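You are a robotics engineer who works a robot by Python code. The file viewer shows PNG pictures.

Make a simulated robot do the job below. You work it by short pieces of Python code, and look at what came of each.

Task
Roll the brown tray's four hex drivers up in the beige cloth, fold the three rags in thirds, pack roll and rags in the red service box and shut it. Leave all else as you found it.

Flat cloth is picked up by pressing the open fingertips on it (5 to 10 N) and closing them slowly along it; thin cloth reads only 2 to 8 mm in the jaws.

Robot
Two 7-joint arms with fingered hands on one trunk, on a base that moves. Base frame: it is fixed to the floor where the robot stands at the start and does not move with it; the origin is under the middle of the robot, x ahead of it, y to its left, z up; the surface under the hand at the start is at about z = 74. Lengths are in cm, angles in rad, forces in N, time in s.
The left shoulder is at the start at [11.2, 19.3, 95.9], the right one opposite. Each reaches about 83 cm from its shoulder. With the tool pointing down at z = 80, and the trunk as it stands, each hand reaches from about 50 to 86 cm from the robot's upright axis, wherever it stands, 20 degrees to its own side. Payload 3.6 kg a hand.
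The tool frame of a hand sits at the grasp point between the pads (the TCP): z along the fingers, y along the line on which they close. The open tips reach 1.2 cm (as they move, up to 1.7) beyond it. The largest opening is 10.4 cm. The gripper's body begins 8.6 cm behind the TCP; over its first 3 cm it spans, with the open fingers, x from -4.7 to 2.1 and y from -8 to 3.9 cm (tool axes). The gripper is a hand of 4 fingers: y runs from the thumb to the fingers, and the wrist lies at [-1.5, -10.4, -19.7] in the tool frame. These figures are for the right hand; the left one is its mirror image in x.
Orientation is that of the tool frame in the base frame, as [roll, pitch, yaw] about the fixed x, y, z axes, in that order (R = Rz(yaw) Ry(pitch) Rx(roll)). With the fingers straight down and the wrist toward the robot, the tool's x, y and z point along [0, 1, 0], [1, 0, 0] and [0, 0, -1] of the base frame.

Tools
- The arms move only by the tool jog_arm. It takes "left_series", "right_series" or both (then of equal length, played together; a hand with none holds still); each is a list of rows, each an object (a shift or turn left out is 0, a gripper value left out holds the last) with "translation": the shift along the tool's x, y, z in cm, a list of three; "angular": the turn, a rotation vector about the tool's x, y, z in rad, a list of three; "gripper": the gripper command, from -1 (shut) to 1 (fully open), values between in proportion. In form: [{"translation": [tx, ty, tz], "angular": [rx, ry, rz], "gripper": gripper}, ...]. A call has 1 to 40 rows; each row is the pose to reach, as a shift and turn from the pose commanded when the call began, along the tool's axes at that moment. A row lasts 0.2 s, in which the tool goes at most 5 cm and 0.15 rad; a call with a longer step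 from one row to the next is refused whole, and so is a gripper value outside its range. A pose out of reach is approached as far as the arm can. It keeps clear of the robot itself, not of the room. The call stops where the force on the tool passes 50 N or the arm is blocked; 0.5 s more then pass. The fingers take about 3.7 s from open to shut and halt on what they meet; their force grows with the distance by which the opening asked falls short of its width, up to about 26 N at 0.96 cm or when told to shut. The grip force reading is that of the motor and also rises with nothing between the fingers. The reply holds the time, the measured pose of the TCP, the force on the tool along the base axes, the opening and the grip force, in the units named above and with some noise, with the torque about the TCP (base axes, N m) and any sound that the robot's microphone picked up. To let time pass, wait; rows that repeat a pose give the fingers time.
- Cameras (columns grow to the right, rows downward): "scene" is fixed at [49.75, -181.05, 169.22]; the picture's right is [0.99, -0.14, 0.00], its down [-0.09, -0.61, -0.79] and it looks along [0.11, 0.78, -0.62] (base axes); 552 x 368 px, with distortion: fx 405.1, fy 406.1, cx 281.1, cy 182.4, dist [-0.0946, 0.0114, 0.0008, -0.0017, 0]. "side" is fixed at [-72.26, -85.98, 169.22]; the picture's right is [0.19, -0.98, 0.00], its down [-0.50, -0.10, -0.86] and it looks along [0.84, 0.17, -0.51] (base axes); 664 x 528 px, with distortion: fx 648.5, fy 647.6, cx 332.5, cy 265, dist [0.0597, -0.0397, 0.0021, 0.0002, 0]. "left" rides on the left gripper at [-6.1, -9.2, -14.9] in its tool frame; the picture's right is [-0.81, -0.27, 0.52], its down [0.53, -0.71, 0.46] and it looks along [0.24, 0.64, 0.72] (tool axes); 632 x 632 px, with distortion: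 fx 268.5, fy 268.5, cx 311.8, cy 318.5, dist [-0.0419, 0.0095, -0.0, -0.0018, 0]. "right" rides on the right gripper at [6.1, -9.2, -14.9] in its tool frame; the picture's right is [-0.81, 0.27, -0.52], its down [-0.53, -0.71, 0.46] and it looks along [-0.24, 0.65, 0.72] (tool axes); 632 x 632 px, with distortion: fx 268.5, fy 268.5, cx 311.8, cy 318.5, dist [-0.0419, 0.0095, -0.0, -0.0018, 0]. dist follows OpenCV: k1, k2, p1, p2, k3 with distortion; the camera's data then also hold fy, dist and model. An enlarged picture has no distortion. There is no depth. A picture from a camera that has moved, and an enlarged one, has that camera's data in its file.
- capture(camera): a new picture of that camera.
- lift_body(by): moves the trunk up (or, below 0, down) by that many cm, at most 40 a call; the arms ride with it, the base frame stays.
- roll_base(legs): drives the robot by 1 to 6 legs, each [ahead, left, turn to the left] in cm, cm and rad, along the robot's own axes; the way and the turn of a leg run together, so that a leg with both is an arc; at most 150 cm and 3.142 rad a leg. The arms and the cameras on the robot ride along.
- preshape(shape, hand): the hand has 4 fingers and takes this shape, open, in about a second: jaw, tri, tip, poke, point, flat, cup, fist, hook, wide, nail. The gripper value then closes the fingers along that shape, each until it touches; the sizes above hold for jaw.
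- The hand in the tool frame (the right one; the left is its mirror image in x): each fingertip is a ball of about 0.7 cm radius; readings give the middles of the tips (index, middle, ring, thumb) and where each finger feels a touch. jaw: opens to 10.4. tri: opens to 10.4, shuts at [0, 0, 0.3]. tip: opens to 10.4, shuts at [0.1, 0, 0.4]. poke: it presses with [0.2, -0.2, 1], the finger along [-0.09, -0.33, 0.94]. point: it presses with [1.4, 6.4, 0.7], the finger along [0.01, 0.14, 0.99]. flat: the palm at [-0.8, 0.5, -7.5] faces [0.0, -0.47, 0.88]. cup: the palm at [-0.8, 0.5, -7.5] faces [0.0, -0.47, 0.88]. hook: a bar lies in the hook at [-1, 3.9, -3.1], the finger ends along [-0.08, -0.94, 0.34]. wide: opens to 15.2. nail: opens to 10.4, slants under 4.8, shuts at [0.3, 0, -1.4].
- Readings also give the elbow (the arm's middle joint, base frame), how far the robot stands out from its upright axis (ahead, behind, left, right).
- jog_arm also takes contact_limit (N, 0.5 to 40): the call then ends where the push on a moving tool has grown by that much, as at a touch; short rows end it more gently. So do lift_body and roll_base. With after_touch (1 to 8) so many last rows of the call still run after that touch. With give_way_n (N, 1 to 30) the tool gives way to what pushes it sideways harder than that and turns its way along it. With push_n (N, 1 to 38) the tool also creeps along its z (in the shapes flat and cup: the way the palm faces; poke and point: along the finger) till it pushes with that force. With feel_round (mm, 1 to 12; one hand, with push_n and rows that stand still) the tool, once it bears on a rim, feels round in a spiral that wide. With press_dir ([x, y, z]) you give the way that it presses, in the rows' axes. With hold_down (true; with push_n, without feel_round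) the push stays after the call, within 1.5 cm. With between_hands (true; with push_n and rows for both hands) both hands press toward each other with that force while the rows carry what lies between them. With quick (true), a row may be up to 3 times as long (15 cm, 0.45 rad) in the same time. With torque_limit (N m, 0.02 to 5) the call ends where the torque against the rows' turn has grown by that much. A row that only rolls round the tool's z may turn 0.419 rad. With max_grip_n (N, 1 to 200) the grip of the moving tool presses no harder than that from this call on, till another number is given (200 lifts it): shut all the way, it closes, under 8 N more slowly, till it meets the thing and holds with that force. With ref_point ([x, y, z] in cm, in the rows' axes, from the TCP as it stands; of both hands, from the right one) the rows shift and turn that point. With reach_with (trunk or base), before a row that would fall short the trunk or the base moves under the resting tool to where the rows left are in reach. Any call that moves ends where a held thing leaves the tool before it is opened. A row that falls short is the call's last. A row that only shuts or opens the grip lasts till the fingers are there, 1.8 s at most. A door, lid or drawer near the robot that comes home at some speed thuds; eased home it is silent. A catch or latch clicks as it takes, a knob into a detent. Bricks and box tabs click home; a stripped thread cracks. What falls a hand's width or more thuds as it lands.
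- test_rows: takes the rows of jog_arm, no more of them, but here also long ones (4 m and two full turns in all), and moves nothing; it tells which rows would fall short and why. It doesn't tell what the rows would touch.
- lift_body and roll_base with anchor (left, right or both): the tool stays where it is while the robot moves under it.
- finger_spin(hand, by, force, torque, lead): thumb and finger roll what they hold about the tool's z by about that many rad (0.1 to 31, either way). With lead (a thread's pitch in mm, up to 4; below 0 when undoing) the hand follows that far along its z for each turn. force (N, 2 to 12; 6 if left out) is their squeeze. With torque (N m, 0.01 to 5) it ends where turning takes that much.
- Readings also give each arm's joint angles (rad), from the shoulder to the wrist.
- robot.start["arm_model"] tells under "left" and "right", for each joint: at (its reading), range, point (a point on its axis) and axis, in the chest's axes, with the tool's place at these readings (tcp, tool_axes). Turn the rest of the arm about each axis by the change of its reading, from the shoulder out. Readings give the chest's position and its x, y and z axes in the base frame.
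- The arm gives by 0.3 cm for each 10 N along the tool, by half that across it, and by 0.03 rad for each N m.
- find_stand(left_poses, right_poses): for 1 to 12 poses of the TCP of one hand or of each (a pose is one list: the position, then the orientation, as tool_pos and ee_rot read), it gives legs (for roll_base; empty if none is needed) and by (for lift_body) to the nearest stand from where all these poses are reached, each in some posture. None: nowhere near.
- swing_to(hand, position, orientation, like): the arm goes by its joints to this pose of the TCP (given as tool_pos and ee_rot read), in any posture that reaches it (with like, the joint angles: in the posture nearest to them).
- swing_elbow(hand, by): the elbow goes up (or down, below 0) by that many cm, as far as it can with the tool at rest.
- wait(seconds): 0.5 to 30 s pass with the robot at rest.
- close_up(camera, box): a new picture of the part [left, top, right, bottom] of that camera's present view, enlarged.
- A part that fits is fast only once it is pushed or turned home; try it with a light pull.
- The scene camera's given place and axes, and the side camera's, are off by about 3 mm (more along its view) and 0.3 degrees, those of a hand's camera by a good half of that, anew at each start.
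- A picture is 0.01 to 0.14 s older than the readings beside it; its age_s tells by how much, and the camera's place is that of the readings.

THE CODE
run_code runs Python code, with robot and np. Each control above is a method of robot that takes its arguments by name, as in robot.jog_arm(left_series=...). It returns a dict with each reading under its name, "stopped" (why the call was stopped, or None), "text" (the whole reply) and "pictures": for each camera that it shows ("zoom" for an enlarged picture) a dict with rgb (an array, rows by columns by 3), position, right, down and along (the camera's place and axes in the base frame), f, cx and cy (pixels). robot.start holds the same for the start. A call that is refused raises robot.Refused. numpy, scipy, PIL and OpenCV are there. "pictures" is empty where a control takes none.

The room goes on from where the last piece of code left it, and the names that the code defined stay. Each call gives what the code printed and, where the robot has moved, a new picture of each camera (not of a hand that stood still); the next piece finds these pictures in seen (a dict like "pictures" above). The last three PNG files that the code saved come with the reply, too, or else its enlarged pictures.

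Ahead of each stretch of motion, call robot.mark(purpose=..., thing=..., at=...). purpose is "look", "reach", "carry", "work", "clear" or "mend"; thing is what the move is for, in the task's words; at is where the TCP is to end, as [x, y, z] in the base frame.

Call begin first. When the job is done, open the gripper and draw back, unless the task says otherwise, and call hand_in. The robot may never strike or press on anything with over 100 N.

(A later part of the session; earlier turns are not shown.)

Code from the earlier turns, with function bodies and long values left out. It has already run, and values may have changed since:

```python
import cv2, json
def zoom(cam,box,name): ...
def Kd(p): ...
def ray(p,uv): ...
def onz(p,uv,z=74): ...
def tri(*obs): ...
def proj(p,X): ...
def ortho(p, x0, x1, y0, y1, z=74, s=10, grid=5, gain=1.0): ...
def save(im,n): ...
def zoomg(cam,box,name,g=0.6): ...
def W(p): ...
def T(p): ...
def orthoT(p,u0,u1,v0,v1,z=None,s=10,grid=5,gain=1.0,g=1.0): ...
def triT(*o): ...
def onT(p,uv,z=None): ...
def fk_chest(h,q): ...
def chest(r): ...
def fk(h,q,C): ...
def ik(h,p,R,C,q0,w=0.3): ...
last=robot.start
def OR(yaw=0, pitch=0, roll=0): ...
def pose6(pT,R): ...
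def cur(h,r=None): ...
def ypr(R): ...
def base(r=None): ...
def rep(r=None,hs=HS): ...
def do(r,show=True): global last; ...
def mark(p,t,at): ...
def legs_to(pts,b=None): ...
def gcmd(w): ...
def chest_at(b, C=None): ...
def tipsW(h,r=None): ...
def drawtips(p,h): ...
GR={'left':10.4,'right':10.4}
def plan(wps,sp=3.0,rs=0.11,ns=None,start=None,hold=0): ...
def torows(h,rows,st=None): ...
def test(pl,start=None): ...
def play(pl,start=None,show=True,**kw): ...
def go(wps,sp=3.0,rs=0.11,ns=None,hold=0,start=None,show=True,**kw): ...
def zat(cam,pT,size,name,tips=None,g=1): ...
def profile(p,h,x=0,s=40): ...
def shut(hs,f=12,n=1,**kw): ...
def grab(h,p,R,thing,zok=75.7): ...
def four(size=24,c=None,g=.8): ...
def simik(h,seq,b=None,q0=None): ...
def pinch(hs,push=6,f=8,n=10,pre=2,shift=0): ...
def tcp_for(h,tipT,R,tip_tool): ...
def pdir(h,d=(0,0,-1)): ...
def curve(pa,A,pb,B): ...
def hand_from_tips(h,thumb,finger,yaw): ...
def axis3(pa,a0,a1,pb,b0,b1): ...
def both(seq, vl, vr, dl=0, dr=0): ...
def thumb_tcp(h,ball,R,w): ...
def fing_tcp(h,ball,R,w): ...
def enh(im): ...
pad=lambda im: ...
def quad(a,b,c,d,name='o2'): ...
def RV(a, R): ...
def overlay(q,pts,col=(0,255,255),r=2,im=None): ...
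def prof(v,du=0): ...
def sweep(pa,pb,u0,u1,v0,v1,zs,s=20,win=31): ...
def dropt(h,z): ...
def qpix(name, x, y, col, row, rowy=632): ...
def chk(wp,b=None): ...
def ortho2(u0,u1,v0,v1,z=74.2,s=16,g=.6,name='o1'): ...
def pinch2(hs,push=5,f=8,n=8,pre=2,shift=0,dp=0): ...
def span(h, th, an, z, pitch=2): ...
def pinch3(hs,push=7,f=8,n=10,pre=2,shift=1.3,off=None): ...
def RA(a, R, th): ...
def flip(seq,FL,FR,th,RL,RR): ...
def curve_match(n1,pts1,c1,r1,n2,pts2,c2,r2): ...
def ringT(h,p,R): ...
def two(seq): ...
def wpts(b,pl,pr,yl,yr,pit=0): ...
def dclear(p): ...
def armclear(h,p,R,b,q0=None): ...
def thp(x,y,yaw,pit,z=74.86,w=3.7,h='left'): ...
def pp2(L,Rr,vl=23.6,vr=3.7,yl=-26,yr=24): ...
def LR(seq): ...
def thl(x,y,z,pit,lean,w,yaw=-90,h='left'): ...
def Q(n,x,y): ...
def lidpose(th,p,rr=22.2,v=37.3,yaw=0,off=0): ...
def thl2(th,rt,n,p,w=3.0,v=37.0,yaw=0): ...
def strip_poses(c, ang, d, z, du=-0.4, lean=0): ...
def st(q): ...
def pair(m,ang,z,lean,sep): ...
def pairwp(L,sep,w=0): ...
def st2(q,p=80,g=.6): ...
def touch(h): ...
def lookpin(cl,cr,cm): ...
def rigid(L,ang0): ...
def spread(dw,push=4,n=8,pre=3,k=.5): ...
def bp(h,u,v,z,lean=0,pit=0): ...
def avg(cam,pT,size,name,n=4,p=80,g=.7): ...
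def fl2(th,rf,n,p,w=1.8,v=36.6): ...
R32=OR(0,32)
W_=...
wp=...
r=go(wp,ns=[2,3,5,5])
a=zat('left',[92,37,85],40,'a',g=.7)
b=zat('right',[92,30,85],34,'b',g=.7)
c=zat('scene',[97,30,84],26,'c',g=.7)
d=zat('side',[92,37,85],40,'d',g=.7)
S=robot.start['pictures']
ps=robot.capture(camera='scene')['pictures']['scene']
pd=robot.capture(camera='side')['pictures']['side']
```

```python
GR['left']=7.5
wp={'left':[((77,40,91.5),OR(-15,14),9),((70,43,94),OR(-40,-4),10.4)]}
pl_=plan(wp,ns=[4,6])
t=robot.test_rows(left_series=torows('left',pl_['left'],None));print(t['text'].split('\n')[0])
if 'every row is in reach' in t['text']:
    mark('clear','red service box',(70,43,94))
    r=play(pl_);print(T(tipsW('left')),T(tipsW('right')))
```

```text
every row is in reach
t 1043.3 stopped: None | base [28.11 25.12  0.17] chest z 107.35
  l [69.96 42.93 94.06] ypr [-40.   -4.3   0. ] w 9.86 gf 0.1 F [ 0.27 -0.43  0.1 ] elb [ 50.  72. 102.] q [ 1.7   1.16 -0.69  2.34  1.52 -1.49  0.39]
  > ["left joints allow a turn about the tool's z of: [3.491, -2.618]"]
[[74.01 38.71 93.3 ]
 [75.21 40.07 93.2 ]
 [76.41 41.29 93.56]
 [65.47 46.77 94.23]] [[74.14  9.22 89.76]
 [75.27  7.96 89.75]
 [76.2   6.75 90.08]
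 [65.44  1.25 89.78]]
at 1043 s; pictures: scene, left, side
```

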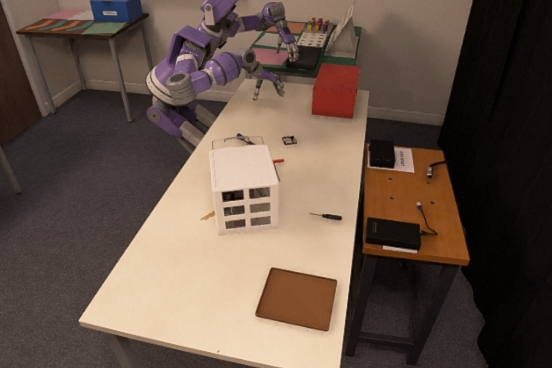

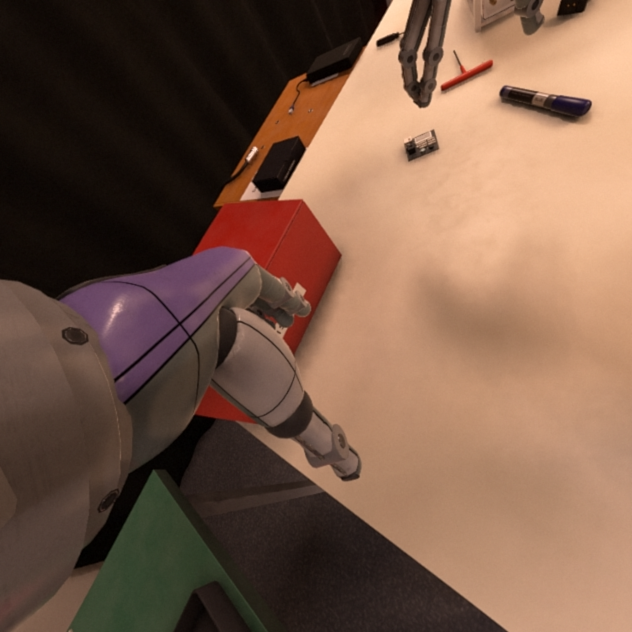

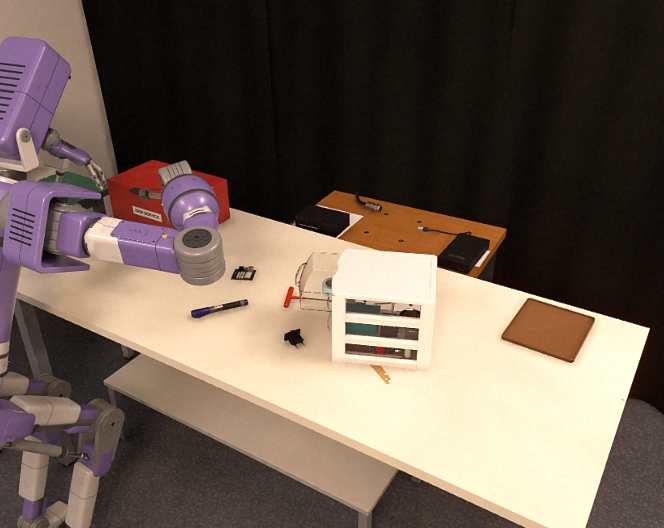

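Request:
hand_in()

```text
Handed in.
```

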